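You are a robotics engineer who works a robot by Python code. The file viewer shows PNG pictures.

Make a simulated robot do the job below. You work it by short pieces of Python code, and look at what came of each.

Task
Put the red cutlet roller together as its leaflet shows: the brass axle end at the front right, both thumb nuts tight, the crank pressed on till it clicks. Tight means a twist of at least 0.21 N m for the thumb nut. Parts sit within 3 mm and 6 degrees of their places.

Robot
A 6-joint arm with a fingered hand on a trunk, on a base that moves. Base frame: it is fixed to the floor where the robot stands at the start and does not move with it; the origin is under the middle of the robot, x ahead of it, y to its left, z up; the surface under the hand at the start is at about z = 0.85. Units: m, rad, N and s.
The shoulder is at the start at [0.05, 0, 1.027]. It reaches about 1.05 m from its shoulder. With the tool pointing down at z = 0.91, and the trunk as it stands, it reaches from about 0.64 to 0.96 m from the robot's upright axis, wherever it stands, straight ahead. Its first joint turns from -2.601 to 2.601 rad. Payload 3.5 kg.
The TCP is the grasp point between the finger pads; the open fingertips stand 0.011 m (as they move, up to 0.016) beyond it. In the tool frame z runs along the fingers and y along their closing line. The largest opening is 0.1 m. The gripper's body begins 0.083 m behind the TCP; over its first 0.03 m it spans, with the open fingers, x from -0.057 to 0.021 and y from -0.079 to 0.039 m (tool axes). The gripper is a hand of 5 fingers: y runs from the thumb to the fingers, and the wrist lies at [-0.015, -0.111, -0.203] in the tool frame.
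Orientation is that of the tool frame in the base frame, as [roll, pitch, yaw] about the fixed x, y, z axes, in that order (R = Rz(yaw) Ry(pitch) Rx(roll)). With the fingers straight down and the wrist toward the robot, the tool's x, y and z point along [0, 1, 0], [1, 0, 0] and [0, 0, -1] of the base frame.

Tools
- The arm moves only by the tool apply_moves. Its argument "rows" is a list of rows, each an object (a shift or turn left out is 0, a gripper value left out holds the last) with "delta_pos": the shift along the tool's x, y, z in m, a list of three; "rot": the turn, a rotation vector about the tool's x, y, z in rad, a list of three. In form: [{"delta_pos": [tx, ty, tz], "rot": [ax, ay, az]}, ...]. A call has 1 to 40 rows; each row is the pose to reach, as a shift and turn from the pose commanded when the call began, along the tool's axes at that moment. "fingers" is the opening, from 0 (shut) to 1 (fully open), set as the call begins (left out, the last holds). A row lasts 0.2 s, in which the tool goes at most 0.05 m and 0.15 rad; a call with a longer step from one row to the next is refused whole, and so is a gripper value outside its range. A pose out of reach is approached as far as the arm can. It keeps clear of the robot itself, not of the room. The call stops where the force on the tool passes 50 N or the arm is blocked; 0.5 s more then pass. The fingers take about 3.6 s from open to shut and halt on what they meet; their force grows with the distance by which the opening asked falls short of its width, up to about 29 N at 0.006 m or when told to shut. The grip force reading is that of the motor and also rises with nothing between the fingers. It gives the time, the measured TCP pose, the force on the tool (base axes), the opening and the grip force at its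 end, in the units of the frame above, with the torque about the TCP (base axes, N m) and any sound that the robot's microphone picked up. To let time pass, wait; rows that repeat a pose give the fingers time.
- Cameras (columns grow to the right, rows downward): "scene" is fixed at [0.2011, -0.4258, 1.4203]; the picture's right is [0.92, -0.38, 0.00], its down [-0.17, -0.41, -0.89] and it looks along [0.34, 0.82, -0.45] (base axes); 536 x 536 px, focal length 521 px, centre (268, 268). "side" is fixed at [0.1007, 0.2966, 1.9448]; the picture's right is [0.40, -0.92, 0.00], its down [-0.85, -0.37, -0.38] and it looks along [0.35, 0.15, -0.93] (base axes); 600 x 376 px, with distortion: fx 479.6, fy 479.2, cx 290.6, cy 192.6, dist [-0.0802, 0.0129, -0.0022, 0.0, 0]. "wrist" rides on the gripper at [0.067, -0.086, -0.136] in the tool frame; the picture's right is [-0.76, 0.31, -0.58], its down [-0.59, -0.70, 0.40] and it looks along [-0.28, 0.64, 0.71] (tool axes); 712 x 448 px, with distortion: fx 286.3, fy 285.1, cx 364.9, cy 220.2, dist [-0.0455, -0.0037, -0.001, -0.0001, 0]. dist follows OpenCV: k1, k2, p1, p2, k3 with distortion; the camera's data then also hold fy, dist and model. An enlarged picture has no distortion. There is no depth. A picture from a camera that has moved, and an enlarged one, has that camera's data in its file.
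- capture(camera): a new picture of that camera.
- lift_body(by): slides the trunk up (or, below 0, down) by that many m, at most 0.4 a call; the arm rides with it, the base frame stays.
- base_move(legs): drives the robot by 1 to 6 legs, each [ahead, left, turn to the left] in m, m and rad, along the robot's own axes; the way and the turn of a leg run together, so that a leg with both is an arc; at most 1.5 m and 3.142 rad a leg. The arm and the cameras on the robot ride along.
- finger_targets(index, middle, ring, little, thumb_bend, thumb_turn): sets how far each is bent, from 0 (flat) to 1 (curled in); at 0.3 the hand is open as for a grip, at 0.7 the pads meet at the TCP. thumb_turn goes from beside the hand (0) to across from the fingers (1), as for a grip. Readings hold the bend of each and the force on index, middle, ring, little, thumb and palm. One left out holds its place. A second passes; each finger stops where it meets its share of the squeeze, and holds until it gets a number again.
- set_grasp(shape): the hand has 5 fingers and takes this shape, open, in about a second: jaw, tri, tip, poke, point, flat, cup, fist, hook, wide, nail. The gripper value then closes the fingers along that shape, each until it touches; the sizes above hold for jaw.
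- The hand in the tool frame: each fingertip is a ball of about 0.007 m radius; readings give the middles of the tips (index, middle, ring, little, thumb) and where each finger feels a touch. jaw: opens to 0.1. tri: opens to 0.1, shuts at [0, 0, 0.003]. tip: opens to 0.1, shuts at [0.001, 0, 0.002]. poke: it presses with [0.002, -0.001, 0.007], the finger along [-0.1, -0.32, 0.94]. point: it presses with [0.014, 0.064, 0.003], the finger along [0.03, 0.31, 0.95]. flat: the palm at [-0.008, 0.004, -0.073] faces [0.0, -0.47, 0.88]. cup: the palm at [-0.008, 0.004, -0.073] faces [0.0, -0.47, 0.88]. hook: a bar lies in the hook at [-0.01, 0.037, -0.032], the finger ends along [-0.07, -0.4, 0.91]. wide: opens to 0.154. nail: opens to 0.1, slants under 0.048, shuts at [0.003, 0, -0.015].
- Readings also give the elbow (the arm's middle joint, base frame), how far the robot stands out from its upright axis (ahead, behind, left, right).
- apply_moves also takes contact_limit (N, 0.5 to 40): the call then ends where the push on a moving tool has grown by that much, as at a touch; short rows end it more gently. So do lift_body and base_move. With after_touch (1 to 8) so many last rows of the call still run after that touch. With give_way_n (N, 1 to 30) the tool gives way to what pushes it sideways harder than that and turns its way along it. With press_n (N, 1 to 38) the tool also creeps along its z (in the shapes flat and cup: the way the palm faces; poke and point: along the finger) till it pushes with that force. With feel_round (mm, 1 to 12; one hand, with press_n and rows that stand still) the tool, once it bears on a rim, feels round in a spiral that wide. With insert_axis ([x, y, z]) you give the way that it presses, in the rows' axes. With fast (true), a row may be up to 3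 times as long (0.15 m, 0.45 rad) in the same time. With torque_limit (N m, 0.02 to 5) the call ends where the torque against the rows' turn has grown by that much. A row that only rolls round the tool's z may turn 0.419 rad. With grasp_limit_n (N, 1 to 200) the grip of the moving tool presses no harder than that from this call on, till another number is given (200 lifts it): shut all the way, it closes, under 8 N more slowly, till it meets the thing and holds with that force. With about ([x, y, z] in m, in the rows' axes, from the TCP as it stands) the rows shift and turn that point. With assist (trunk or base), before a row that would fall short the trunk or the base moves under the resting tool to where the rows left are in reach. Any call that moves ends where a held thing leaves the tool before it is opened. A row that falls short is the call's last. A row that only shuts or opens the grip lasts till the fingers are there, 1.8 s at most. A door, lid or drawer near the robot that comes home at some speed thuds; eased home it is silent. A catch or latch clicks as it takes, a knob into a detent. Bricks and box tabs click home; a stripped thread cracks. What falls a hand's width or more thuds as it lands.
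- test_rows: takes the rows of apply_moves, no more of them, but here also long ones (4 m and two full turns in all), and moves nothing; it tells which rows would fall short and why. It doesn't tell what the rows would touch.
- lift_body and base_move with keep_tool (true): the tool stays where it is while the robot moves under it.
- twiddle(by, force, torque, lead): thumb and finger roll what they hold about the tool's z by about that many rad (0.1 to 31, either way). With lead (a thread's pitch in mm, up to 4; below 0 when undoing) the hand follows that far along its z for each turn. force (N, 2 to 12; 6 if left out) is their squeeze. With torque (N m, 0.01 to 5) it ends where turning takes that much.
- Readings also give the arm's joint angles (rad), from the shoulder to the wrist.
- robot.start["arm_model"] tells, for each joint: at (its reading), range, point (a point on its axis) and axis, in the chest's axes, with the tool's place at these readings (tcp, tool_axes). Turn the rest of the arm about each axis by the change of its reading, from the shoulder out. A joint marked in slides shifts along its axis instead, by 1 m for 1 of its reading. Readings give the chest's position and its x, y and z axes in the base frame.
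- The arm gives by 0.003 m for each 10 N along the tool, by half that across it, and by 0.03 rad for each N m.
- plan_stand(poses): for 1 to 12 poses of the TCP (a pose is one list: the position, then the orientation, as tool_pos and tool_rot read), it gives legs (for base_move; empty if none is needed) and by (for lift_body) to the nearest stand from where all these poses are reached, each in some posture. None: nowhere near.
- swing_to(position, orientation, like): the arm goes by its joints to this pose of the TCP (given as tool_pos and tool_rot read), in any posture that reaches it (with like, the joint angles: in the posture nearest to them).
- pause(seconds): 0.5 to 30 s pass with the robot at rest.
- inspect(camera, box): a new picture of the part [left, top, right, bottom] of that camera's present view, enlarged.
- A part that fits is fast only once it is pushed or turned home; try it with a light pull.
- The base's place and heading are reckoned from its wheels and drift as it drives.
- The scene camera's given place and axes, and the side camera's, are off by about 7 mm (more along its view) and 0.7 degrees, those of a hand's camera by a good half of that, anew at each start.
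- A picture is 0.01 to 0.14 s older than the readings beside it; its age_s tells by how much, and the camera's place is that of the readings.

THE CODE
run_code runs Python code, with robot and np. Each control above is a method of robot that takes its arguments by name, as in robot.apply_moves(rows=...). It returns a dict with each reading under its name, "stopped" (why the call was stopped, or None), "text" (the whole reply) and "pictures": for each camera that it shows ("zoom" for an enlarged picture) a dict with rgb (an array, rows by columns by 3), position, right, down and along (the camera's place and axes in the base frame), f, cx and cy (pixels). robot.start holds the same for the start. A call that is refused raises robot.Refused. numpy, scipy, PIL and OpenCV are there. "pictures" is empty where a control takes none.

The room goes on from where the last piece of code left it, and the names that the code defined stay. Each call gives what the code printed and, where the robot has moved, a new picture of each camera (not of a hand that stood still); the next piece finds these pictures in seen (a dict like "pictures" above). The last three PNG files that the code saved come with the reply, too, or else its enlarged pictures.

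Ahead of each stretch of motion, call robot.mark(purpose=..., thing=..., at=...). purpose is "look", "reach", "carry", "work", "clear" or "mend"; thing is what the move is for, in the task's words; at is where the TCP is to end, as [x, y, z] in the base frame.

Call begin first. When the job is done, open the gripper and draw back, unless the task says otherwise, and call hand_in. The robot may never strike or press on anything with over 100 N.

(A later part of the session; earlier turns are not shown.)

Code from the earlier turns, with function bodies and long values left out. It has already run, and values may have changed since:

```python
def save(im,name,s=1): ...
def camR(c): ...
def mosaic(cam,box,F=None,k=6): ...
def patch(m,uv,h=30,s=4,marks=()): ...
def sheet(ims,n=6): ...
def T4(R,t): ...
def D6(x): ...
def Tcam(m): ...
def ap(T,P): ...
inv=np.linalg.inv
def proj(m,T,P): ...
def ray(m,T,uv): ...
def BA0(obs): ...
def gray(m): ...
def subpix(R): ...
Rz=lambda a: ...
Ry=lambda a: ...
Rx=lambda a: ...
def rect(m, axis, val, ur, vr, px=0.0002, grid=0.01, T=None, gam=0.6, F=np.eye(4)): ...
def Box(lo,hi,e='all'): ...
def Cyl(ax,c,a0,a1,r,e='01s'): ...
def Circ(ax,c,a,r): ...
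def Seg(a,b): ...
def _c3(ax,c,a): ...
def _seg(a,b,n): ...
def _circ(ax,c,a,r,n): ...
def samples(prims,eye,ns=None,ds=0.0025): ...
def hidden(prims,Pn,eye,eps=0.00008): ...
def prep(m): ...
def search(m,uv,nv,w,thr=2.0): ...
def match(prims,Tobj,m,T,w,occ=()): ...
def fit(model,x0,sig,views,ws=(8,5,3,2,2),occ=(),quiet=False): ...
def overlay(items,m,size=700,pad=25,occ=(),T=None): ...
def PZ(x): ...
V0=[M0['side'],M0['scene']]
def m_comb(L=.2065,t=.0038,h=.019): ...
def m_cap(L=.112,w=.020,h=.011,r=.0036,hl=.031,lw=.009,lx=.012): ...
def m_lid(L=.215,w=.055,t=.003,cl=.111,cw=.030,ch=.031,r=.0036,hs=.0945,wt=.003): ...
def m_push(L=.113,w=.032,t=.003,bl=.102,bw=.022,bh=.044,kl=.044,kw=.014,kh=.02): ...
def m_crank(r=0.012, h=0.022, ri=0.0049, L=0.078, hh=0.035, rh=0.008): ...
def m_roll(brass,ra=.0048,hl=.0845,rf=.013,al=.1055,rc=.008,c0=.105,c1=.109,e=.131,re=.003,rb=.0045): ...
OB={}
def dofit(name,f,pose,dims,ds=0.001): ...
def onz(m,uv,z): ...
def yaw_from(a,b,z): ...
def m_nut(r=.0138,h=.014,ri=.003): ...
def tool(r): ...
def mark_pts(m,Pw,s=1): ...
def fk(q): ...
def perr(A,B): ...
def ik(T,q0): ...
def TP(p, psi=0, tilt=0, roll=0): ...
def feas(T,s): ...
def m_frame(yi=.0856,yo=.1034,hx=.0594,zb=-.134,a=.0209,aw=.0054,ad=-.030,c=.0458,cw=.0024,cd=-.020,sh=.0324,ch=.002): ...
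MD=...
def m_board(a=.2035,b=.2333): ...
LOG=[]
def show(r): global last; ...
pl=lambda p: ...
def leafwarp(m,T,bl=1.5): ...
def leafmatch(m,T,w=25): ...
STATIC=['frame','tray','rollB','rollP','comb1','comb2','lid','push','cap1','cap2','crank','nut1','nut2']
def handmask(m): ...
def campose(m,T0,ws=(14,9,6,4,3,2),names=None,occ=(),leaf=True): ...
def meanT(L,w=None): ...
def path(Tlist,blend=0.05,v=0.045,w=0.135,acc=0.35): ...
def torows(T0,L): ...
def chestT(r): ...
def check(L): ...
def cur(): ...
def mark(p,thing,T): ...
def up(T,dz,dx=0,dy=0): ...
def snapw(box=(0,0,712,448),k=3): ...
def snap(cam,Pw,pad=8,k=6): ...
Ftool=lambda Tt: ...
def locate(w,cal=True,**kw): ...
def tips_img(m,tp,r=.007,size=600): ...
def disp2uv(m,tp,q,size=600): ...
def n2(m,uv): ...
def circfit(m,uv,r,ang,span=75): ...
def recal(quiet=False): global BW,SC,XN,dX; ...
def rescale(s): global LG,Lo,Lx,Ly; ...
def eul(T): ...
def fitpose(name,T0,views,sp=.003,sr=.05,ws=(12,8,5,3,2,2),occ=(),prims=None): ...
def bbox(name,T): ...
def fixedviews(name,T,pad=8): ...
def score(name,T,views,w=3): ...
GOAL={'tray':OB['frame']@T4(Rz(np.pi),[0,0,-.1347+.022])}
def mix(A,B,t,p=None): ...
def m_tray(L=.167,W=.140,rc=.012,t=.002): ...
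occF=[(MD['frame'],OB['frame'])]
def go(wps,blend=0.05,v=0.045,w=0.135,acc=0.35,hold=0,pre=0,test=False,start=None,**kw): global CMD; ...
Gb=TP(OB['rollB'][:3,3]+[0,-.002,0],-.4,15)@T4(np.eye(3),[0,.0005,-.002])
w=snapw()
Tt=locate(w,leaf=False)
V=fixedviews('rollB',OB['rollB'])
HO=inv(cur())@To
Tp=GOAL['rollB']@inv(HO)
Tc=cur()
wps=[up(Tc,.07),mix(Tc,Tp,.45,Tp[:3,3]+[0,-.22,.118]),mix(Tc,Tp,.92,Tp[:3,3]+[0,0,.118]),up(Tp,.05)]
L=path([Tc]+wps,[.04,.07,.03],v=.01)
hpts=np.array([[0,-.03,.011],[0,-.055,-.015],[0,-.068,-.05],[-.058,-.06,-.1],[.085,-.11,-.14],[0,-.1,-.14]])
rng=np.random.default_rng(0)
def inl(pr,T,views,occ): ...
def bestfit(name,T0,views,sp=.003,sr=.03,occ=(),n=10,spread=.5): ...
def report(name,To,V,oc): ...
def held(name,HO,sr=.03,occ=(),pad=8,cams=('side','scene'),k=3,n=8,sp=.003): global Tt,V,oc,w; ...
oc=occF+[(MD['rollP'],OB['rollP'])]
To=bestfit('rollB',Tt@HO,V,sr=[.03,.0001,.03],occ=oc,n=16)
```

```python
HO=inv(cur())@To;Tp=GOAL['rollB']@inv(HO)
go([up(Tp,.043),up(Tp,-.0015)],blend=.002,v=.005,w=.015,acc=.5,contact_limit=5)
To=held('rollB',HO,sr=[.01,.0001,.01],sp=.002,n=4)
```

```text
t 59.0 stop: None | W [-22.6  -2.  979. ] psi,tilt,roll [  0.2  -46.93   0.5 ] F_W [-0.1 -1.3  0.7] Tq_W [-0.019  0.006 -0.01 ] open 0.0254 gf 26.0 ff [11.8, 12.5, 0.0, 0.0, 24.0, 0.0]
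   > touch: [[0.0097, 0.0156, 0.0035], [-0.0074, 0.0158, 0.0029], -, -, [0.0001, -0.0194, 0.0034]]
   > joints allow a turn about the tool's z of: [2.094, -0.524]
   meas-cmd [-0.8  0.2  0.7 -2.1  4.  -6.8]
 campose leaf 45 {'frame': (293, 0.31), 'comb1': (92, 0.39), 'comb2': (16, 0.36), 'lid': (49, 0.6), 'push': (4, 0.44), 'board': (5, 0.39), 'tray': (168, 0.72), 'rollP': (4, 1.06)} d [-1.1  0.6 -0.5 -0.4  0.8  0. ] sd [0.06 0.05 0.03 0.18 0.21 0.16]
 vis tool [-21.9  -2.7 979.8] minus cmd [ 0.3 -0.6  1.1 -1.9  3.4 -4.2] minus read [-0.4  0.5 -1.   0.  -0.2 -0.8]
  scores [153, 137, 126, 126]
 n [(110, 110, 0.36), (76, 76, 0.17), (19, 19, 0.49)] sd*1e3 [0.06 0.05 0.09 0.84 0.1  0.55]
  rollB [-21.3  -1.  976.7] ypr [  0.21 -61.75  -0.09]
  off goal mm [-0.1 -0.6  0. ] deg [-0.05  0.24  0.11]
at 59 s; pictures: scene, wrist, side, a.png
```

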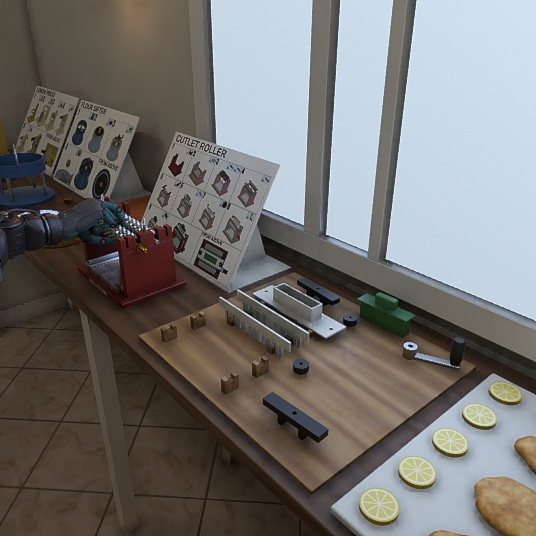

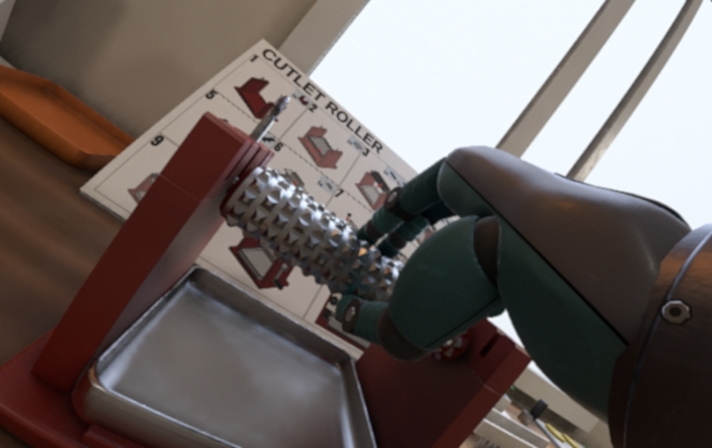

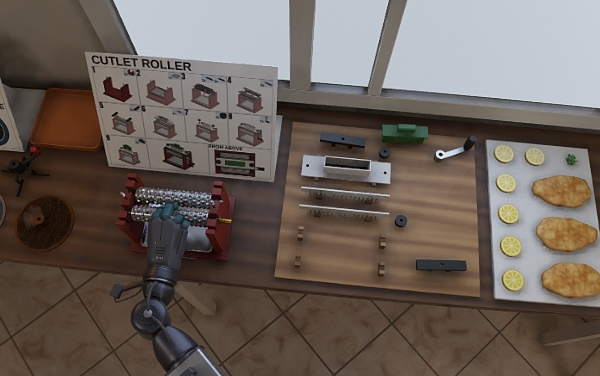

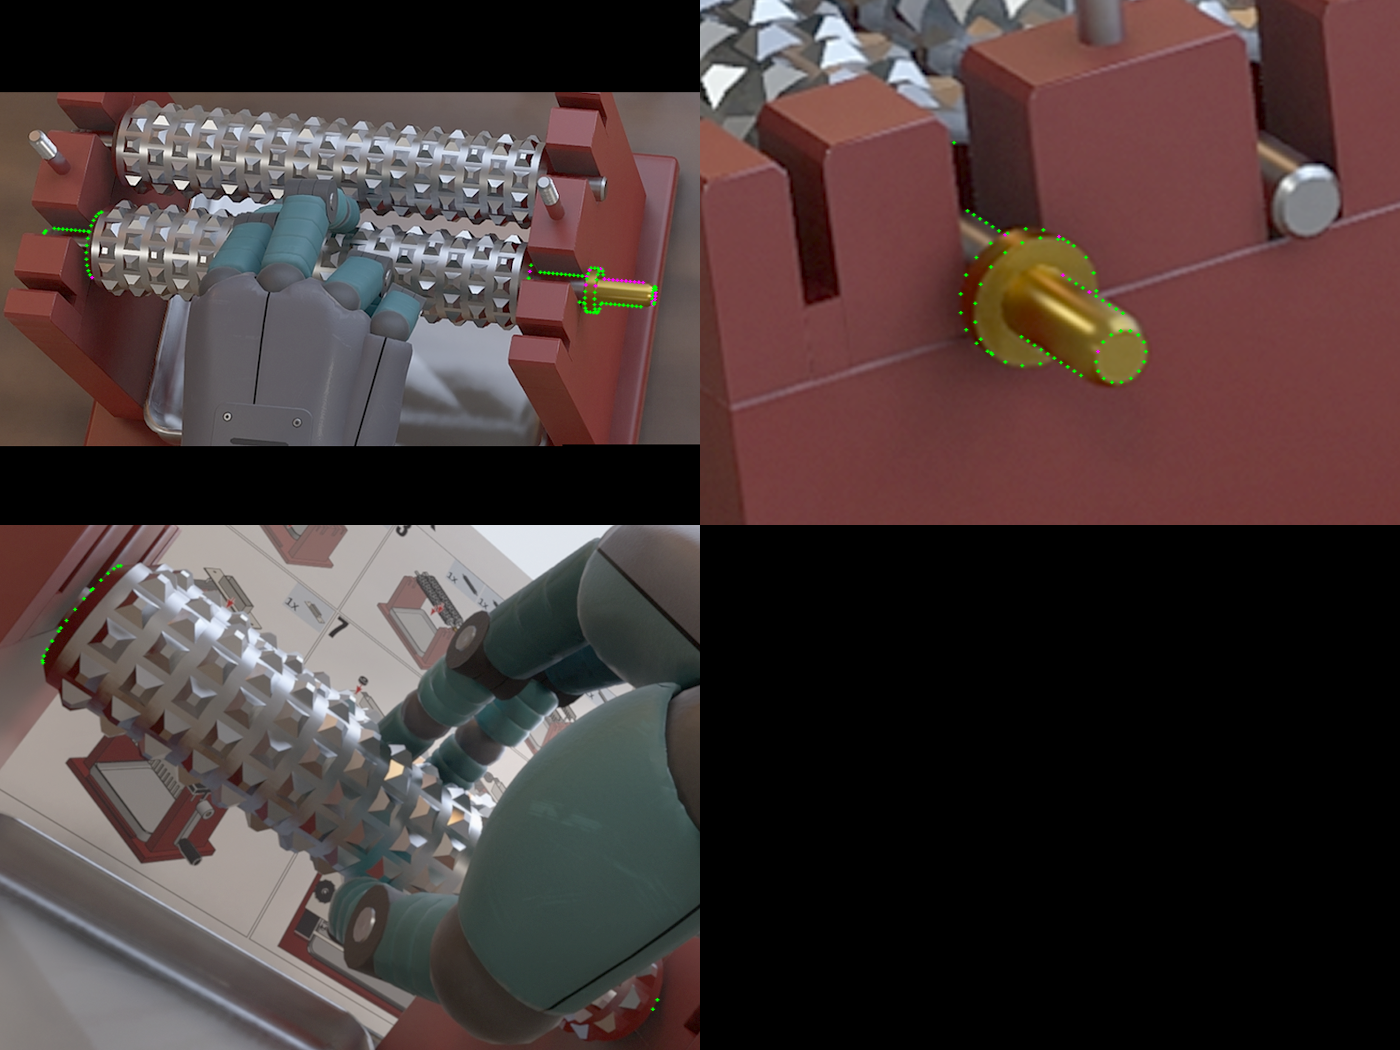

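```python
OB['rollB']=T4(OB['frame'][:3,:3],To[:3,3]);STATIC.append('rollB')
Tc=cur();Tb=Tc@T4(np.eye(3),[0,0,-.055]);mark('clear','brass-ended roller',Tb)
go([],hold=1,fingers=.43)
print(last['fingertips'])
G=TP(OB['comb1'][:3,3]+[.0005,0,-.0025],-.4,0)
wps=[Tb,mix(Tc,G,.25,[-.075,-.01,1.10]),mix(Tc,G,.7,[0,-.22,1.08])]
mark('reach','comb',G)
go([Tc@T4(np.eye(3),[0,0,-.035])],v=.03,acc=.6)
wps=[mix(Tc,G,.2,[-.075,-.005,1.10]),mix(Tc,G,.7,[0,-.22,1.08]),up(G,.11),up(G,.025)]
go(wps,blend=[.03,.08,.04],test=True)
go(wps,blend=[.03,.08,.04],fingers=.2)
w=snapw();Tt=locate(w,leaf=False);print(last['fingertips'])
m=snap('scene',ap(Tt,last['fingertips']),15);save(tips_img(m,ap(Tt,last['fingertips'])),'a.png')
```

```text
t 60.5 stop: None | W [-22.   -2.4 979. ] psi,tilt,roll [  0.26 -46.81   0.5 ] F_W [ 0.7 -0.3  0.1] Tq_W [-0.022 -0.035 -0.01 ] open 0.0439 gf 0.0 ff [0.0, 0.0, 0.0, 0.1, 0.0, 0.1]
   > mean force: [-0.22, -0.31, 0.9]
   > joints allow a turn about the tool's z of: [2.094, -0.524]
   meas-cmd [ 0.2 -0.3  0.4 -1.7  5.2 -4.5]
[[0.0099, 0.0287, 0.0045], [-0.0082, 0.0291, 0.004], [-0.023, -0.0169, -0.0439], [-0.0338, -0.0169, -0.0549], [-0.0002, -0.0305, 0.003]]
t 61.6 stop: None | W [ -47.    -2.9 1001.4] psi,tilt,roll [  0.26 -46.81   0.5 ] F_W [ 0.1  0.4 -0.1] Tq_W [-0.003 -0.01   0.01 ] open 0.0436 gf 0.0 ff [0.0, 0.0, 0.1, 0.0, 0.0, 0.1]
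   > joints allow a turn about the tool's z of: [2.094, -0.698]
   meas-cmd [ 0.8 -0.2 -1.2 -1.7  5.2 -4.5]
 rows 16 q end [-0.3879  1.744   0.      0.0912 -0.0561 -1.0998  0.0916] margin [1.3617 0.4283 0.0484 1.5206 0.7895 1.6364]
every row is in reach

t 65.2 stop: None | W [  60.2 -374.2  922.8] psi,tilt,roll [ 0.05 -0.35 -0.  ] F_W [-0.  -0.1 -0.3] Tq_W [0.006 0.019 0.01 ] open 0.0196 gf 0.1 ff [0.0, 0.0, 0.1, 0.0, 0.0, 0.0]
   > joints allow a turn about the tool's z of: [1.92, -1.047]
   meas-cmd [ 1.   0.1 -0.7 -0.1 -6.   7.8]
 campose leaf 0 {'comb1': (75, 0.22), 'comb2': (55, 0.26), 'lid': (203, 0.19), 'push': (2, 0.34), 'cap2': (136, 0.45), 'nut1': (73, 0.62), 'board': (32, 0.18)} d [ 1.3  0.4  0.6 -0.4 -1.7  0. ] sd [0.21 0.1  0.07 0.37 0.73 0.28]
 vis tool [  60.6 -374.7  922.9] minus cmd [ 0.9 -0.5 -0.3  2.4 -4.2  4.4] minus read [ 0.3 -1.1 -0.   1.   1.2  0.4]
[[0.0096, 0.0167, 0.0032], [-0.0088, 0.0172, 0.004], [-0.0235, -0.0155, -0.0406], [-0.033, -0.0157, -0.0491], [0.0002, -0.018, 0.0031]]
at 65 s; pictures: scene, wrist, side, a.png
```

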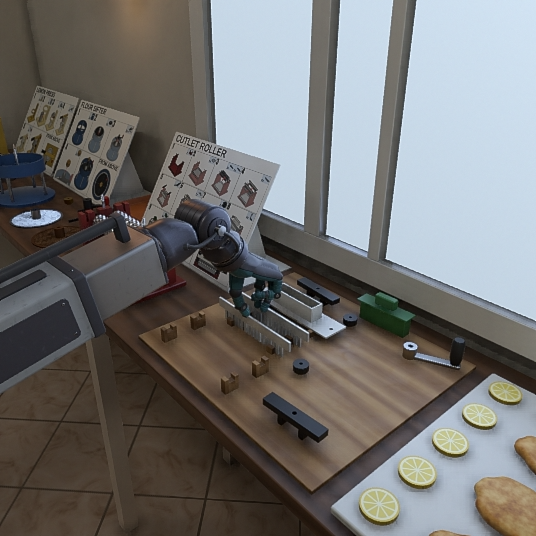

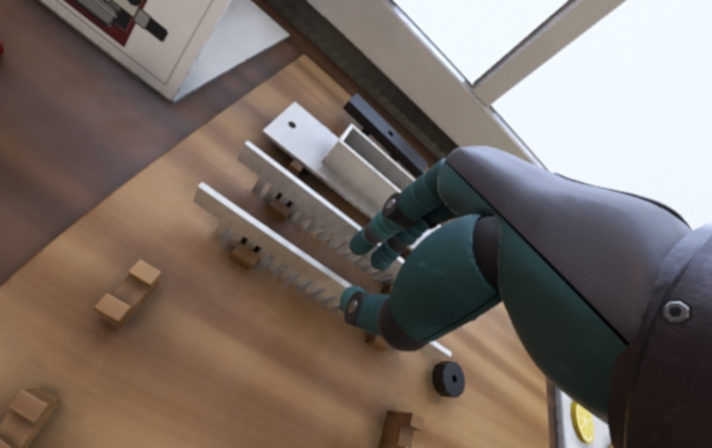

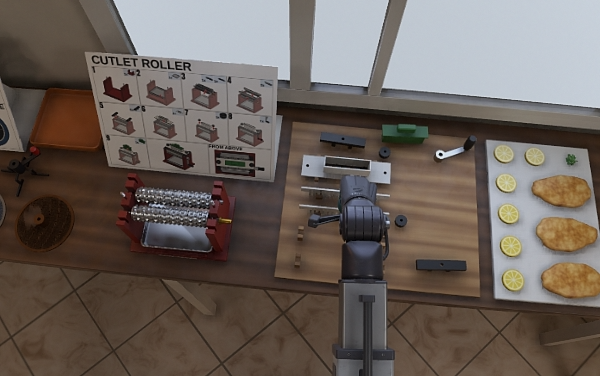

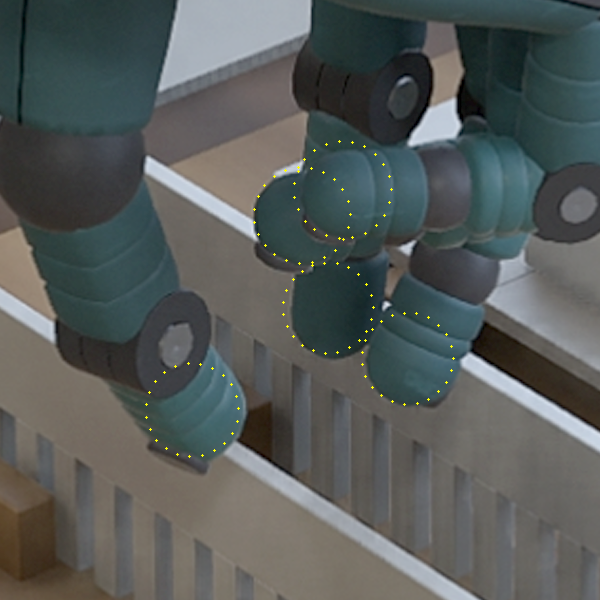

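```python
def m_comb2(L=.2077,t=.0038,h=.0191,tl=.0828,H=.0415):
    return [Box([-t/2,-L/2,-h],[t/2,L/2,0],'tv')]+[Box([-t/2,min(s*L/2,s*tl),-h],[t/2,max(s*L/2,s*tl),-h/2],'b') for s in(-1,1)]+[Box([-t/2,-tl,-H],[t/2,tl,-h],'v')]
x=fit(lambda x:(m_comb2(tl=x[0]),OB['comb1']),[.083],[.002],V0,ws=(5,3,2));print(x)
MD['comb1']=m_comb2(tl=x[0]);MD['comb2']=m_comb2(tl=x[0])
G=TP(OB['comb1'][:3,3]+[-.0003,.0003,-.0025],-.65,.2)
go([G],v=.02,contact_limit=5)
go([],hold=1,fingers=0.0)
print(last['fingertips']);assert last['finger forces'][4]>10
STATIC.remove('comb1')
V=fixedviews('comb1',OB['comb1']);To=bestfit('comb1',OB['comb1'],V,sp=.002,sr=[.01,.05,.02],n=4);HO=inv(cur())@To
GOAL['comb1']=OB['frame']@T4(np.eye(3),[.046,0,-.001]);GOAL['comb2']=OB['frame']@T4(np.eye(3),[-.046,0,-.001])
save(np.hstack([overlay([(MD['comb1'],To)],m,pad=40) for m in V]),'a.png')
```

```text
n [(114, 114, 0.08), (124, 124, 0.09)] sd*1e3 [0.07]
[0.0849]
t 66.7 stop: None | W [  58.5 -373.2  898.5] psi,tilt,roll [-0.47  0.24 -0.06] F_W [ 0.7 -0.2  0.2] Tq_W [-0.019  0.038 -0.01 ] open 0.0196 gf 0.0 ff [0.0, 0.0, 0.0, 0.0, 0.0, 0.0]
   > joints allow a turn about the tool's z of: [1.92, -1.222]
   meas-cmd [ 0.2  0.7 -0.  -1.1  0.7  3.1]
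t 68.6 stop: None | W [  58.6 -373.2  898.5] psi,tilt,roll [-0.47  0.24 -0.06] F_W [1.2 0.1 0.6] Tq_W [-0.006 -0.051  0.   ] open 0.0 gf 28.2 ff [12.9, 14.6, 0.0, 0.0, 27.3, 0.1]
   > mean force: [0.13, 0.09, -0.2]
   > touch: [[0.0087, -0.0002, 0.0011], [-0.0082, -0.0005, 0.0037], -, -, [0.0002, -0.0033, 0.0033]]
   > joints allow a turn about the tool's z of: [1.92, -1.222]
   meas-cmd [ 0.2  0.3 -0.  -0.9  0.6  2.5]
[[0.0084, 0.0039, 0.0004], [-0.0081, 0.0042, 0.0032], [-0.0227, -0.0177, -0.0464], [-0.0312, -0.0177, -0.056], [0.0004, -0.0079, 0.0034]]
  scores [177, 177, 177, 177]
 n [(101, 110, 0.22), (102, 105, 0.12)] sd*1e3 [0.08 0.07 0.11 1.07 3.71 0.62]
  comb1 [  56.8 -374.   901.1] ypr [-0.41 -1.48  0.02]
at 69 s; pictures: scene, wrist, side, a.png
```

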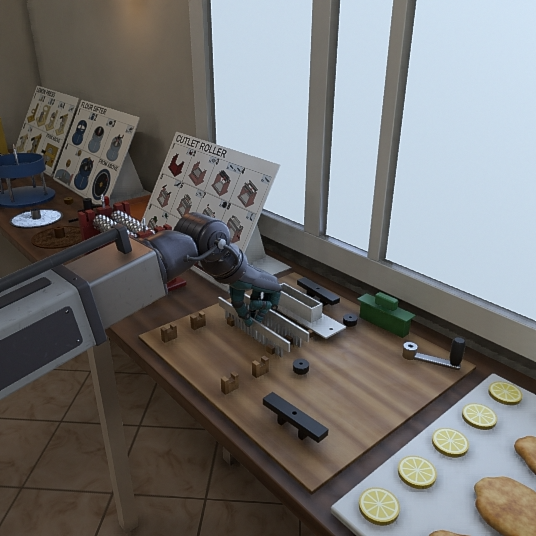

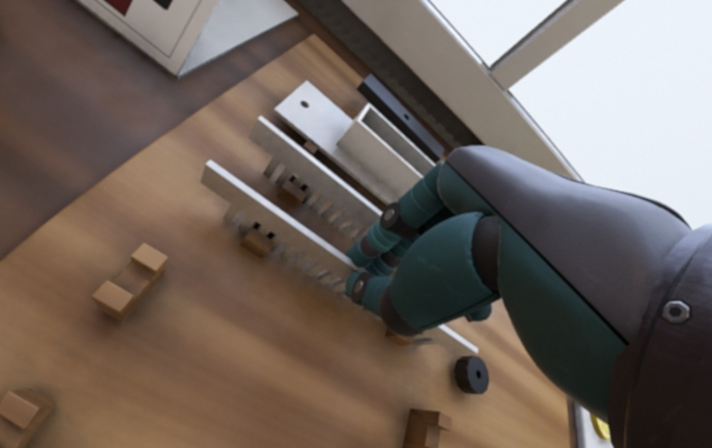

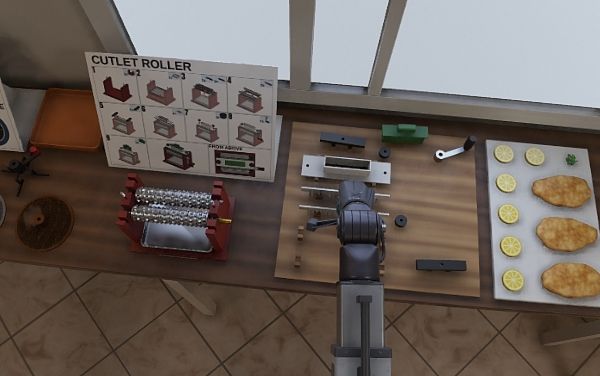

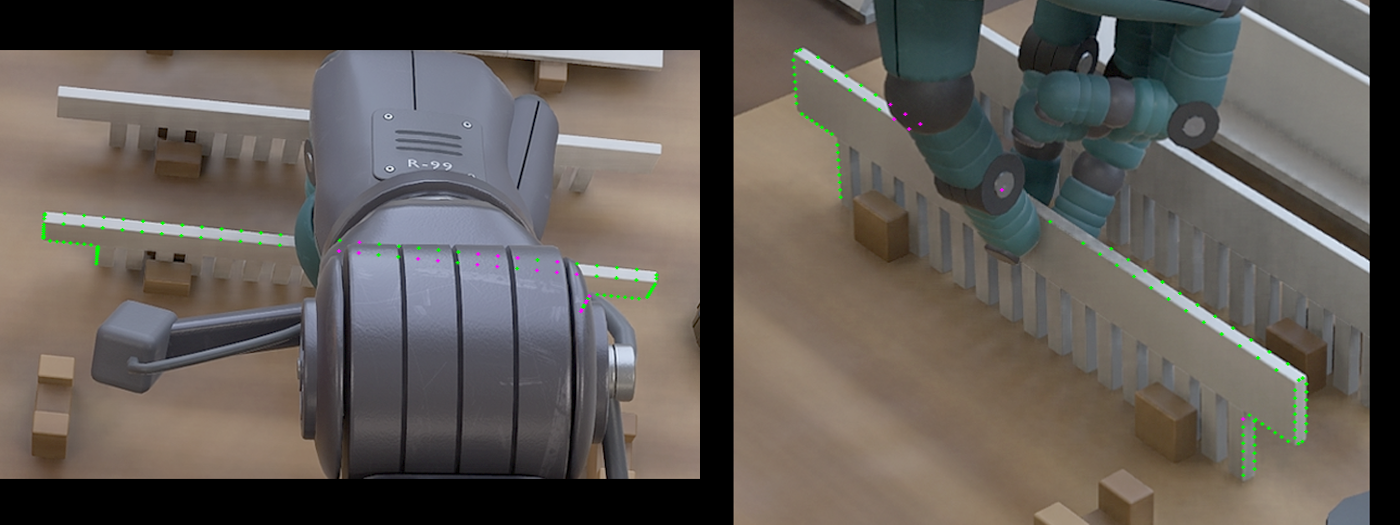

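```python
Tp=GOAL['comb1']@inv(HO);Tc=cur()
mark('carry','comb',Tp)
go([up(Tc,.07),up(Tp,.10,0,-.23),up(Tp,.095),up(Tp,.048)],blend=[.04,.07,.025],acc=.25)
To=held('comb1',HO,sr=[.03,.12,.03],n=10)
```

```text
t 72.0 stop: None | W [  49.6    0.  1047.3] psi,tilt,roll [-0.3   1.5  -0.06] F_W [ 0.8  0.4 -0.5] Tq_W [-0.019 -0.026  0.02 ] open 0.0 gf 28.6 ff [12.8, 14.7, 0.0, 0.1, 27.3, 0.0]
   > touch: [[0.0085, 0.0014, 0.0023], [-0.0075, -0.0009, 0.0034], -, -, [-0.0004, -0.0038, 0.0017]]
   > joints allow a turn about the tool's z of: [0.873, -1.571]
   meas-cmd [ 2.2 -0.6  1.5 -0.5 -3.6 -2.4]
 campose leaf 71 {'frame': (384, 0.45), 'comb2': (67, 0.46), 'lid': (119, 0.35), 'cap2': (2, 0.84), 'nut1': (52, 0.51), 'board': (5, 0.62), 'tray': (67, 0.3), 'rollP': (39, 0.17), 'rollB': (68, 0.58)} d [-0.7 -0.9 -0.  -0.   0.3  1.7] sd [0.06 0.05 0.03 0.17 0.19 0.12]
 vis tool [  48.     0.3 1047.3] minus cmd [-0.3 -0.1  0.8 -0.6 -3.1 -2.1] minus read [ 0.3  1.  -0.   0.8 -0.6 -1.3]
  scores [216, 138, 109, 94, 90, 83, 79, 77, 73, 67]
 n [(101, 121, 0.26), (90, 90, 0.36), (86, 97, 0.24)] sd*1e3 [0.07 0.06 0.1  0.99 2.79 0.6 ]
  comb1 [  46.4   -0.  1049.5] ypr [-3.03  0.75  0.21]
  off goal mm [ 0.6 -0.  49.1] deg [ 0.22  0.73 -3.04]
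at 72 s; pictures: scene, wrist, side, a.png
```

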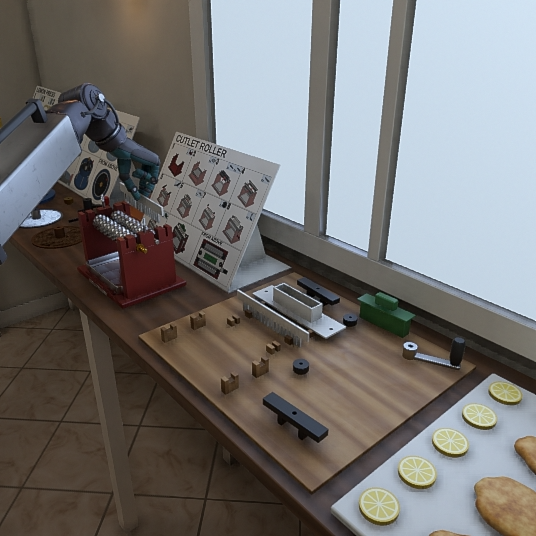

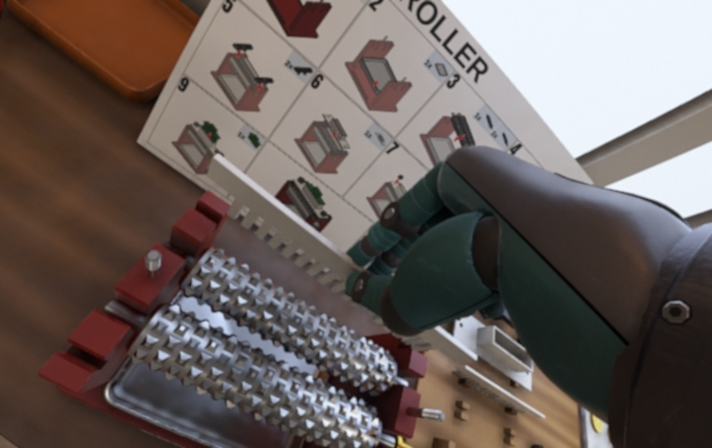

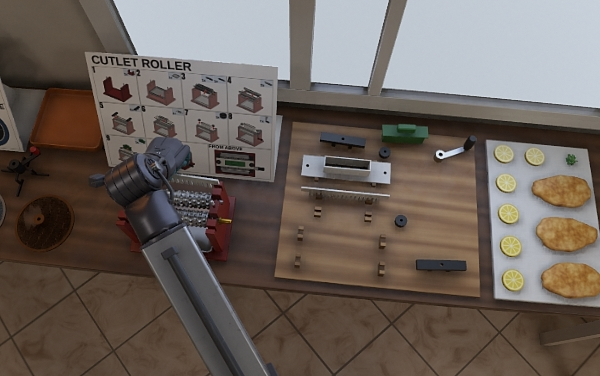

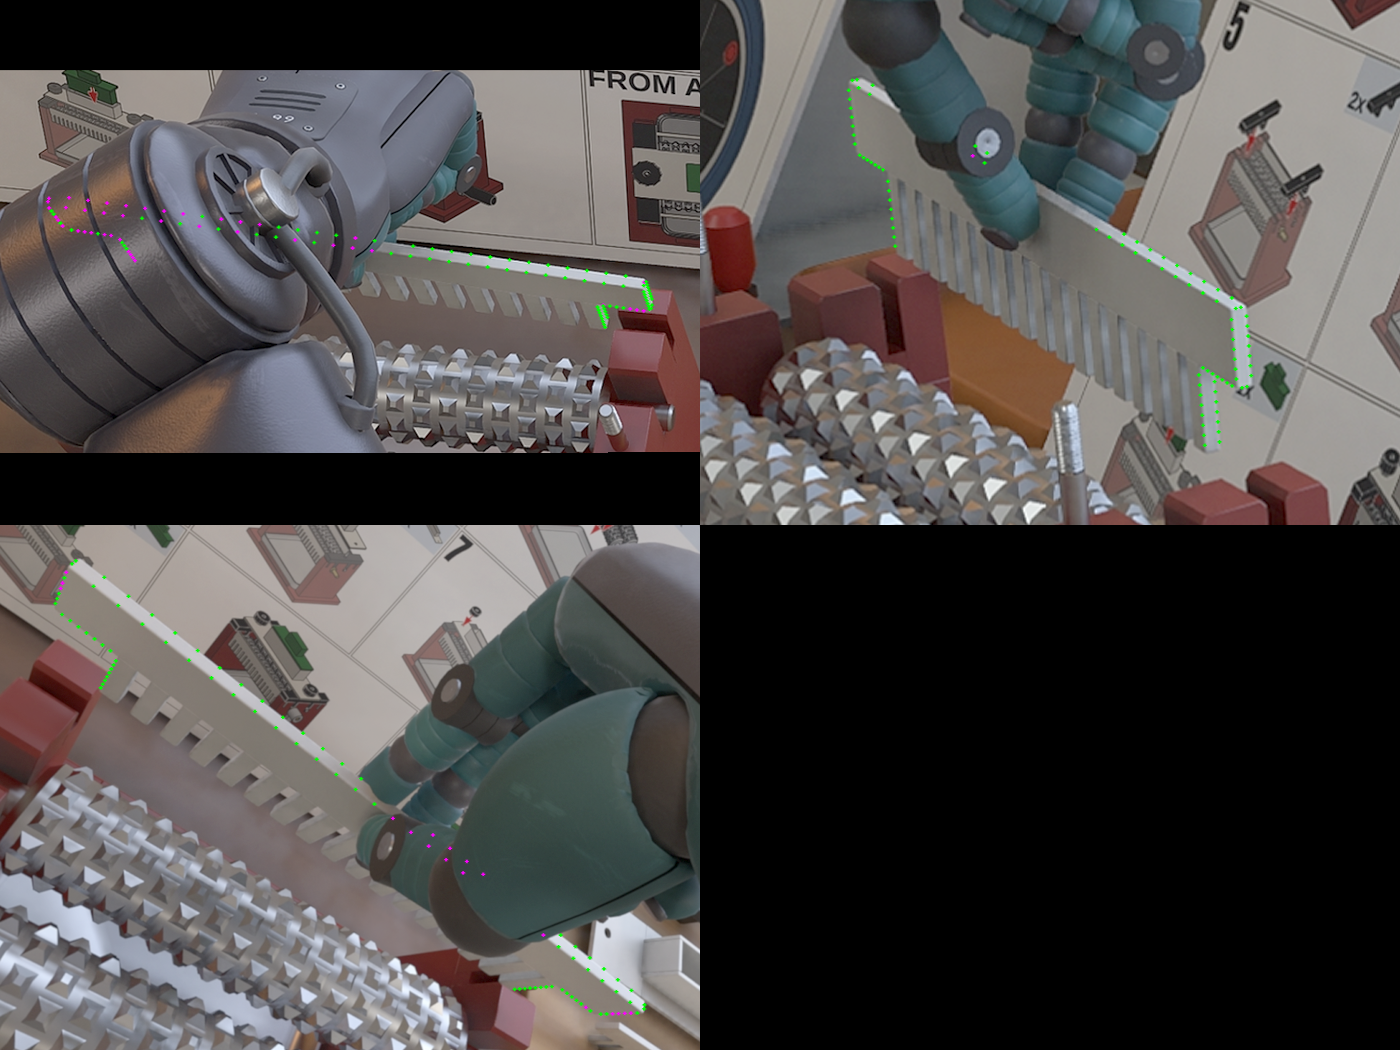

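```python
HO=inv(cur())@To;Tp=GOAL['comb1']@inv(HO)
go([up(Tp,.044),up(Tp,.025)],blend=.002,v=.005,w=.03,acc=.5,contact_limit=3)
To=held('comb1',HO,sr=[.01,.03,.01],sp=.0015,n=5)
```

```text
t 74.1 stop: None | W [  48.9    1.  1021.9] psi,tilt,roll [2.86 0.93 0.17] F_W [-0.2  0.4  0.4] Tq_W [-0.009  0.003  0.05 ] open 0.0 gf 29.0 ff [13.3, 14.5, 0.2, 0.1, 27.8, 0.1]
   > touch: [[0.006, 0.0014, 0.0021], [-0.0081, -0.0007, 0.0025], -, -, [-0.0004, -0.0045, 0.0022]]
   > joints allow a turn about the tool's z of: [1.047, -1.571]
   meas-cmd [ 1.2  0.5 -0.6  7.8  0.2 -0. ]
 campose leaf 70 {'frame': (330, 0.44), 'comb2': (56, 0.53), 'lid': (101, 0.28), 'nut1': (33, 0.7), 'board': (4, 0.48), 'tray': (60, 0.34), 'rollP': (38, 0.18), 'rollB': (43, 1.07)} d [-0.4  1.2 -0.2 -0.5  2.7 -0.4] sd [0.05 0.05 0.03 0.16 0.19 0.13]
 vis tool [  47.9    0.4 1023.2] minus cmd [-0.4 -0.3  0.9  4.7  1.3  0.9] minus read [-0.9 -0.7 -0.3 -2.1 -1.1 -1. ]
  scores [75, 73, 71, 70, 67]
 n [(71, 116, 1.0), (49, 84, 0.87), (41, 99, 0.41)] sd*1e3 [0.12 0.09 0.18 1.88 4.08 1.03]
  comb1 [  44.7   -2.6 1027.4] ypr [ 0.62 -0.37  1.56]
  off goal mm [-1.1 -2.5 27. ] deg [ 1.55 -0.38  0.6 ]
at 74 s; pictures: scene, wrist, side, a.png
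```

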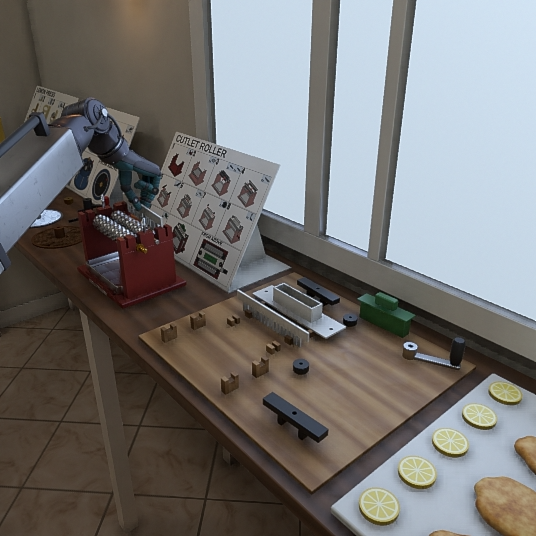

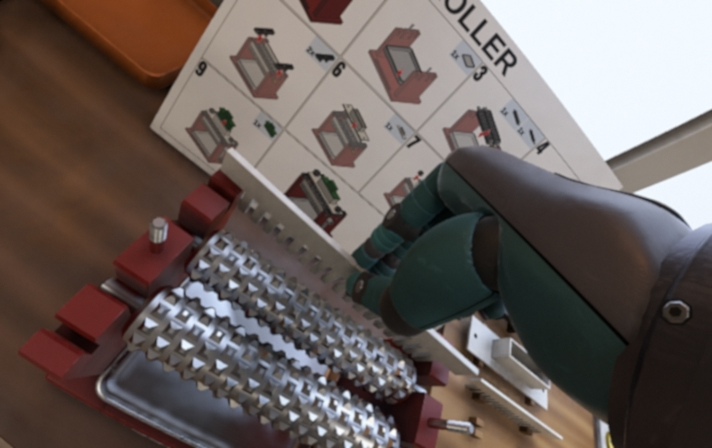

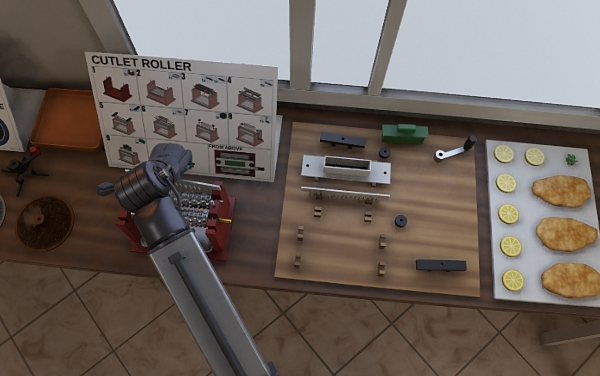

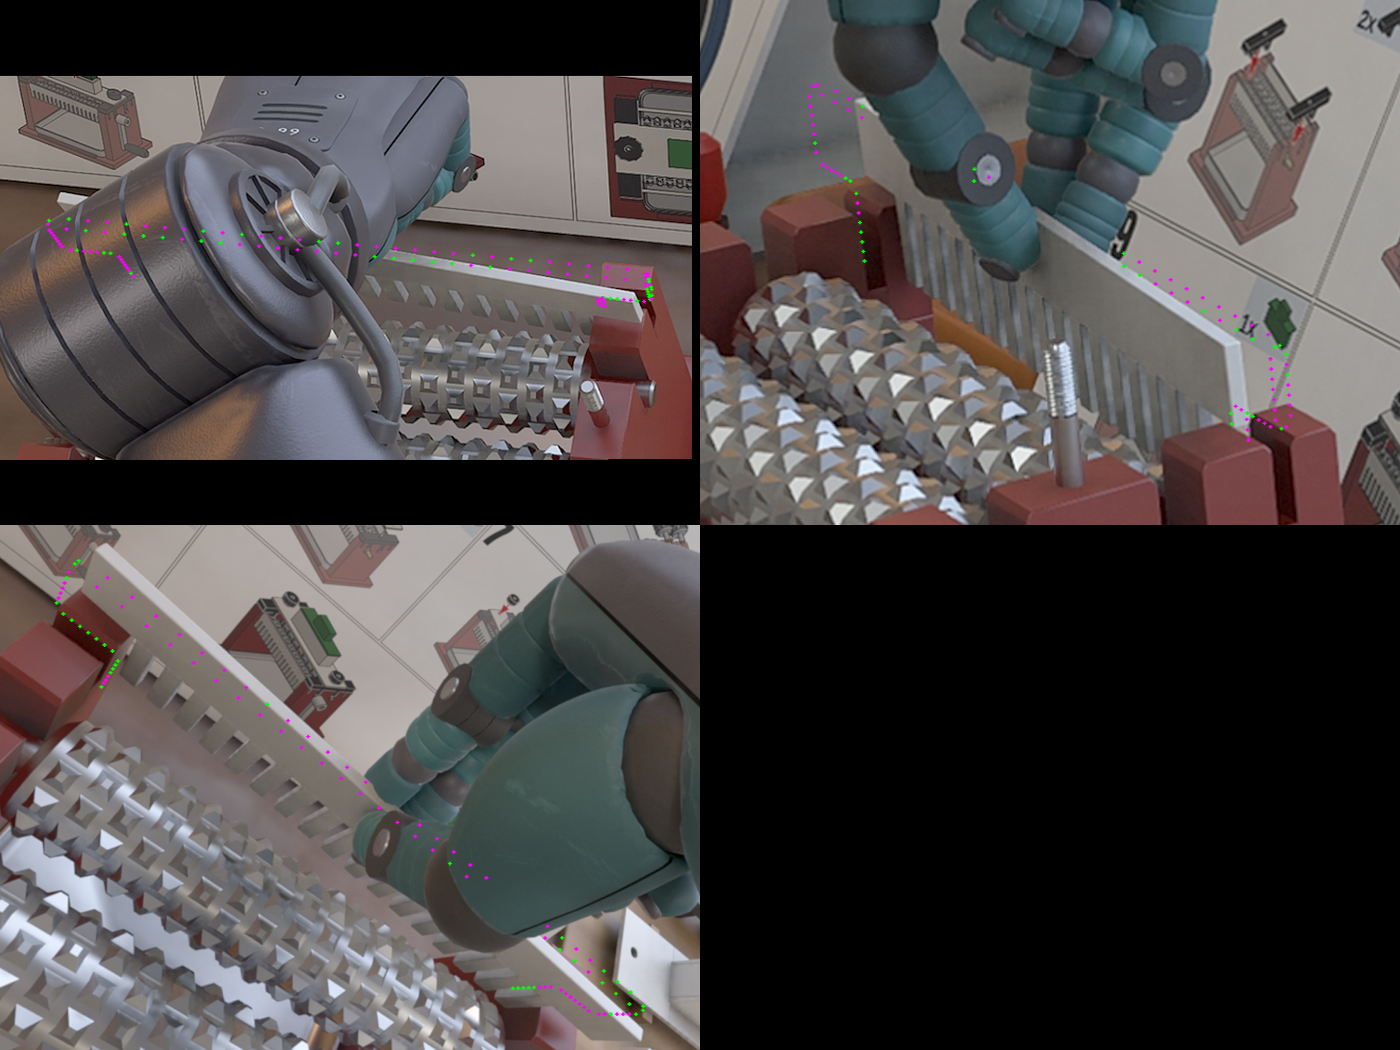

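```python
print(last['fingertips'],last['bend']);print(LOG[-2]['fingertips'])
def scanfit(name,T0,V,oc,yaws,sr,sp=.002):
    out=[]
    for a in yaws:
        T1=T0@D6([0,0,0,0,0,np.radians(a)]);sig=np.r_[np.ones(3)*sp,np.ones(3)*sr]
        x=fit(lambda x:(MD[name],T1@D6(x)),np.zeros(6),sig,V,ws=(8,5,3,2),occ=oc,quiet=True);T=T1@D6(x);out.append((inl(MD[name],T,V,oc),a,T))
    out.sort(key=lambda a:-a[0]);print([(int(o[0]),o[1]) for o in out[:4]])
    return bestfit(name,out[0][2],V,sp=sp,sr=sr,occ=oc,n=5,spread=.25)
To=scanfit('comb1',Tt@HO,V,oc,np.arange(-7,-1,.5),[.02,.06,.02]);report('comb1',To,V,oc)
print(np.degrees(perr(inv(cur())@To,HO)[3:]))
```

```text
[[0.0065, 0.0046, 0.0021], [-0.009, 0.0034, 0.0035], [-0.0232, -0.0193, -0.0551], [-0.032, -0.0166, -0.0635], [-0.0002, -0.0086, 0.0032]] [0.71, 0.71, 1.0, 1.0, 0.69, 1.0]
[[0.0085, 0.0052, 0.0022], [-0.0081, 0.0042, 0.0032], [-0.0232, -0.0193, -0.0551], [-0.032, -0.0166, -0.0635], [0.0006, -0.0079, 0.0032]]
[(213, np.float64(-5.0)), (212, np.float64(-5.5)), (212, np.float64(-4.0)), (212, np.float64(-4.5))]
  scores [212, 212, 211, 211, 211]
 n [(93, 112, 0.44), (75, 75, 0.12), (91, 100, 0.19)] sd*1e3 [0.07 0.06 0.09 0.94 2.74 0.53]
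  comb1 [  46.1   -0.7 1025.3] ypr [-5.34 -0.49 -0.87]
  off goal mm [ 0.3 -0.6 24.9] deg [-0.9  -0.46 -5.37]
[-0.3833 -0.9195  5.3867]
at 74 s; pictures: a.png
```

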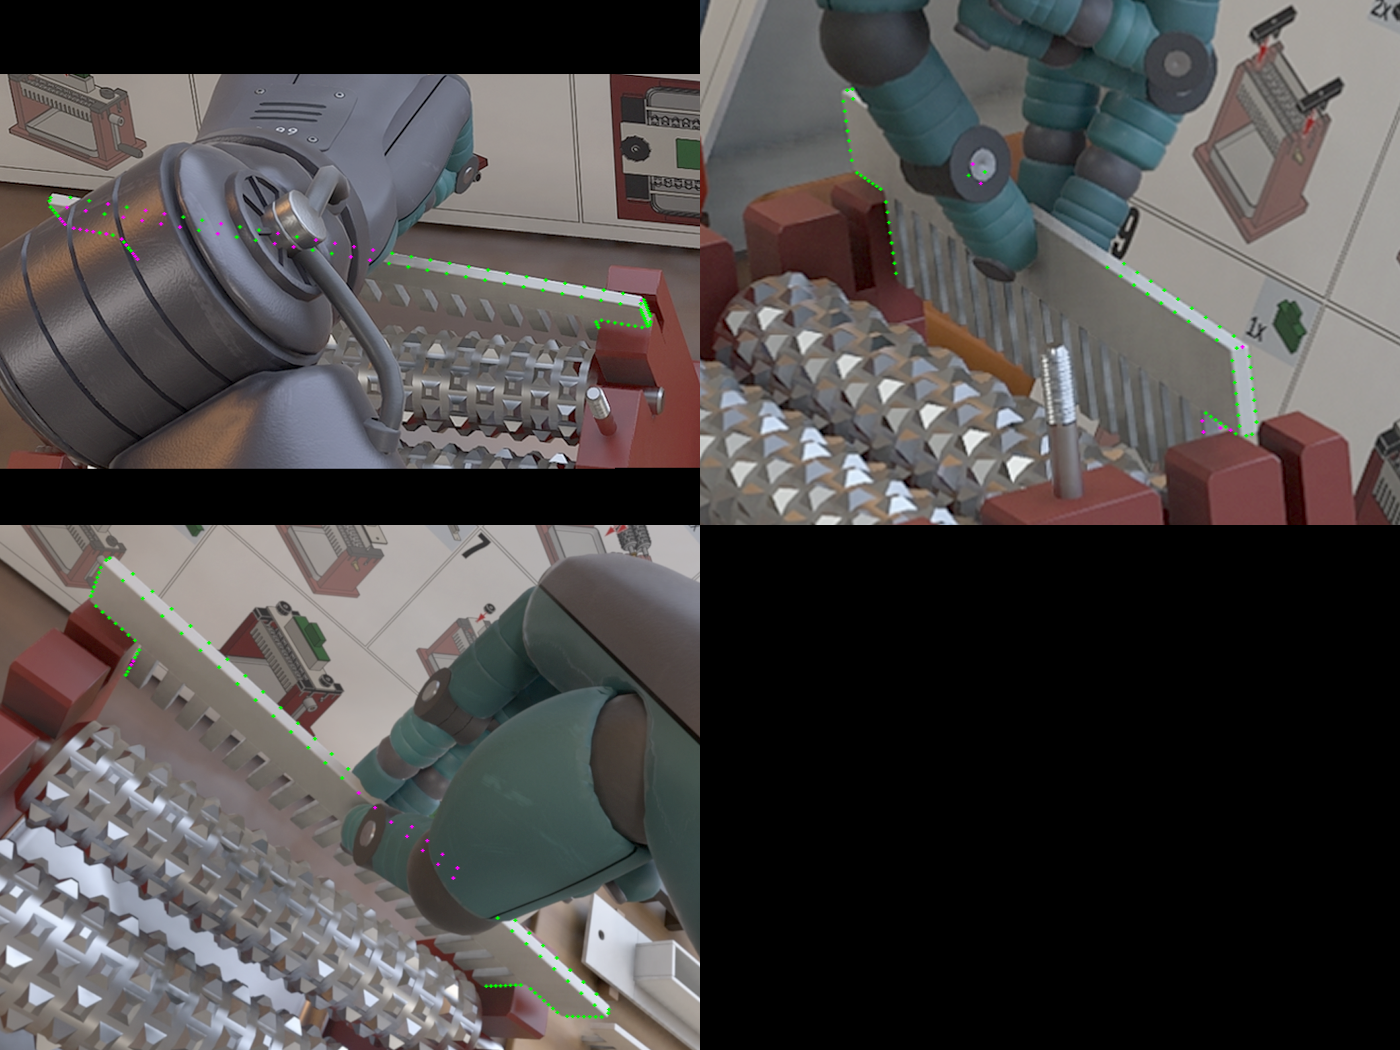

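```python
To_prev=To
show(robot.pause(seconds=1.0));print(last['fingertips'])
V=fixedviews('comb1',To)
To=scanfit('comb1',To_prev,V,oc,np.arange(-4,2,.5),[.02,.06,.02]);report('comb1',To,V,oc)
```

```text
t 75.1 stop: None | W [  49.     0.6 1021.9] psi,tilt,roll [2.87 0.92 0.17] F_W [ 0.2 -0.4 -1.1] Tq_W [0.015 0.048 0.04 ] open 0.0 gf 29.2 ff [13.8, 14.7, 0.0, 0.0, 28.5, 0.0]
   > mean force: [-0.01, 0.77, -0.08]
   > touch: [[0.0082, 0.0006, 0.0022], [-0.0083, -0.0015, 0.003], -, -, [0.0002, -0.0044, 0.0017]]
[[0.0074, 0.0058, 0.0021], [-0.009, 0.0034, 0.0035], [-0.0232, -0.0193, -0.0551], [-0.032, -0.0166, -0.0635], [-0.0002, -0.0086, 0.0032]]
[(139, np.float64(0.5)), (139, np.float64(1.5)), (139, np.float64(1.0)), (138, np.float64(-0.5))]
  scores [139, 139, 139, 138, 138]
 n [(99, 112, 0.25), (75, 75, 0.16)] sd*1e3 [0.09 0.11 0.13 1.21 4.54 0.68]
  comb1 [  46.3   -0.5 1025. ] ypr [-5.45 -0.3  -0.96]
  off goal mm [ 0.6 -0.5 24.6] deg [-0.98 -0.27 -5.47]
at 75 s; pictures: scene, wrist, side, a.png
```

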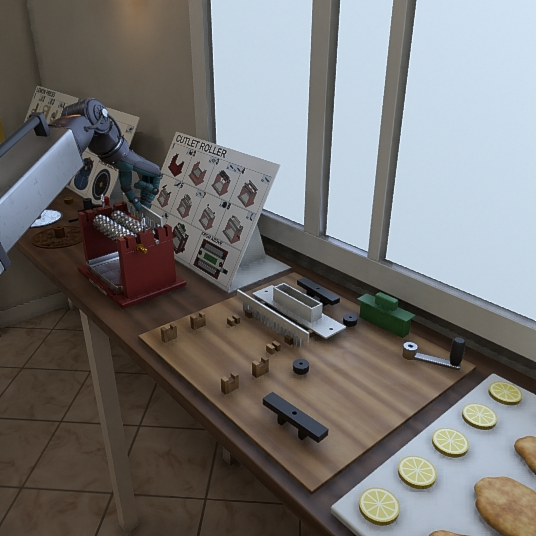

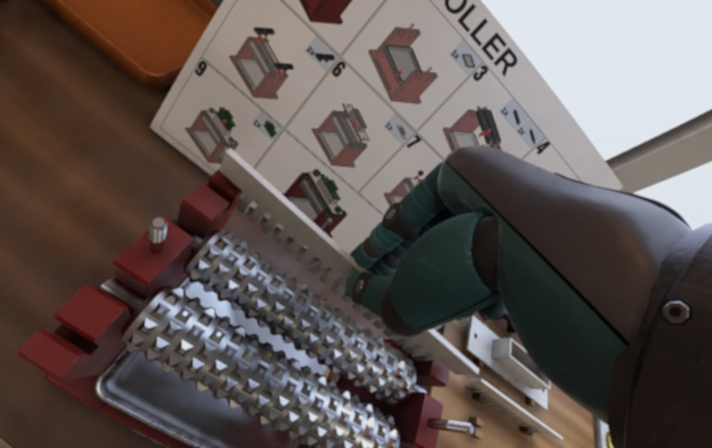

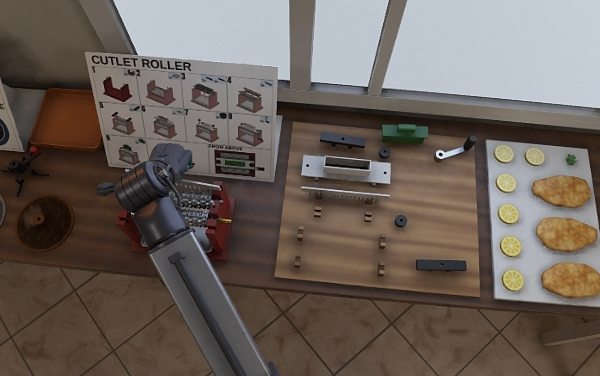

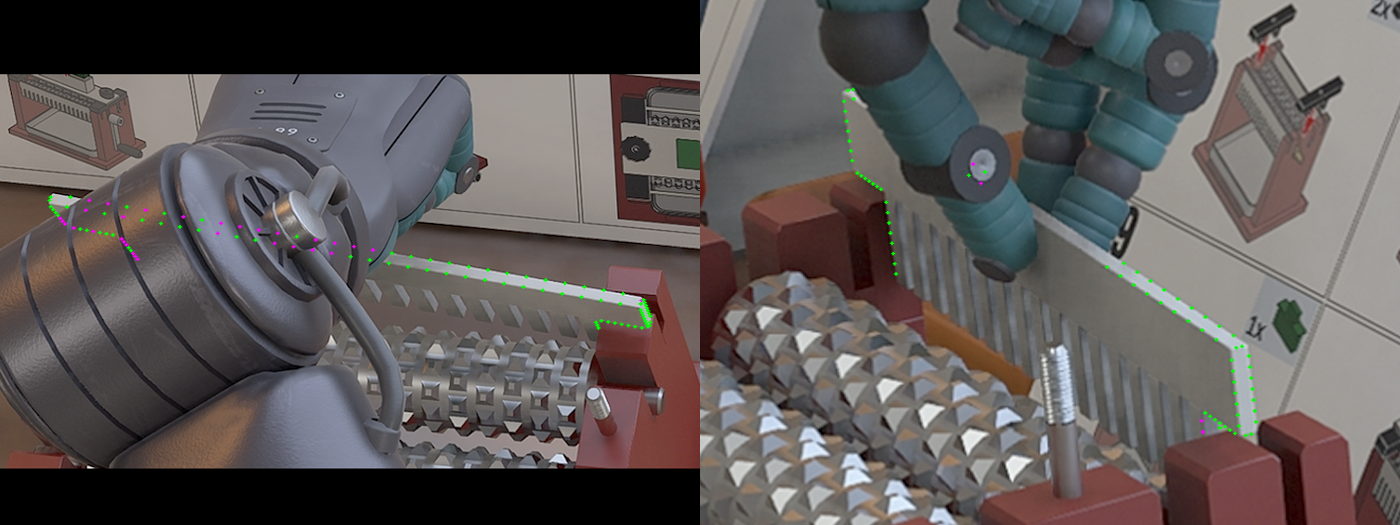

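```python
To=meanT([To,To_prev]);HO=inv(cur())@To;Tp=GOAL['comb1']@inv(HO)
go([up(Tp,.0235,0,-.0002)],v=.005,w=.03,acc=.5,contact_limit=3)
To=held('comb1',HO,sr=[.02,.04,.03],sp=.0015,n=10)
```

```text
t 77.0 stop: None | W [  47.3    1.5 1021.2] psi,tilt,roll [8.32 1.32 0.69] F_W [-0.2 -0.4 -0.2] Tq_W [-0.022  0.028  0.   ] open 0.0 gf 28.6 ff [12.5, 15.0, 0.0, 0.1, 27.4, 0.1]
   > touch: [[0.0067, 0.0019, 0.0022], [-0.0077, -0.0009, 0.0029], -, -, [0.0007, -0.0038, 0.0025]]
   > joints allow a turn about the tool's z of: [1.222, -1.396]
   meas-cmd [-0.4  0.2  0.1 -1.9  1.9  0.4]
 campose leaf 68 {'frame': (316, 0.53), 'comb2': (102, 0.33), 'lid': (97, 0.2), 'board': (6, 0.61), 'tray': (63, 0.34), 'rollP': (36, 0.29), 'rollB': (24, 1.07)} d [-0.6 -0.4  0.5 -0.1 -1.5 -0.8] sd [0.06 0.05 0.03 0.17 0.2  0.12]
 vis tool [  47.1    0.8 1021.5] minus cmd [-0.3 -0.6  0.4 -1.1  2.   1.4] minus read [ 0.2  0.7 -0.6  0.3  1.2  1.1]
  scores [130, 121, 114, 112, 83, 83, 78, 77, 71, 71]
 n [(74, 112, 0.77), (74, 79, 0.29), (64, 98, 0.6)] sd*1e3 [0.1  0.08 0.11 1.07 3.76 0.75]
  comb1 [  47.2   -0.3 1022.6] ypr [-1.98  1.19 -0.25]
  off goal mm [ 1.4 -0.3 22.2] deg [-0.24  1.18 -2.  ]
at 77 s; pictures: scene, wrist, side, a.png
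```

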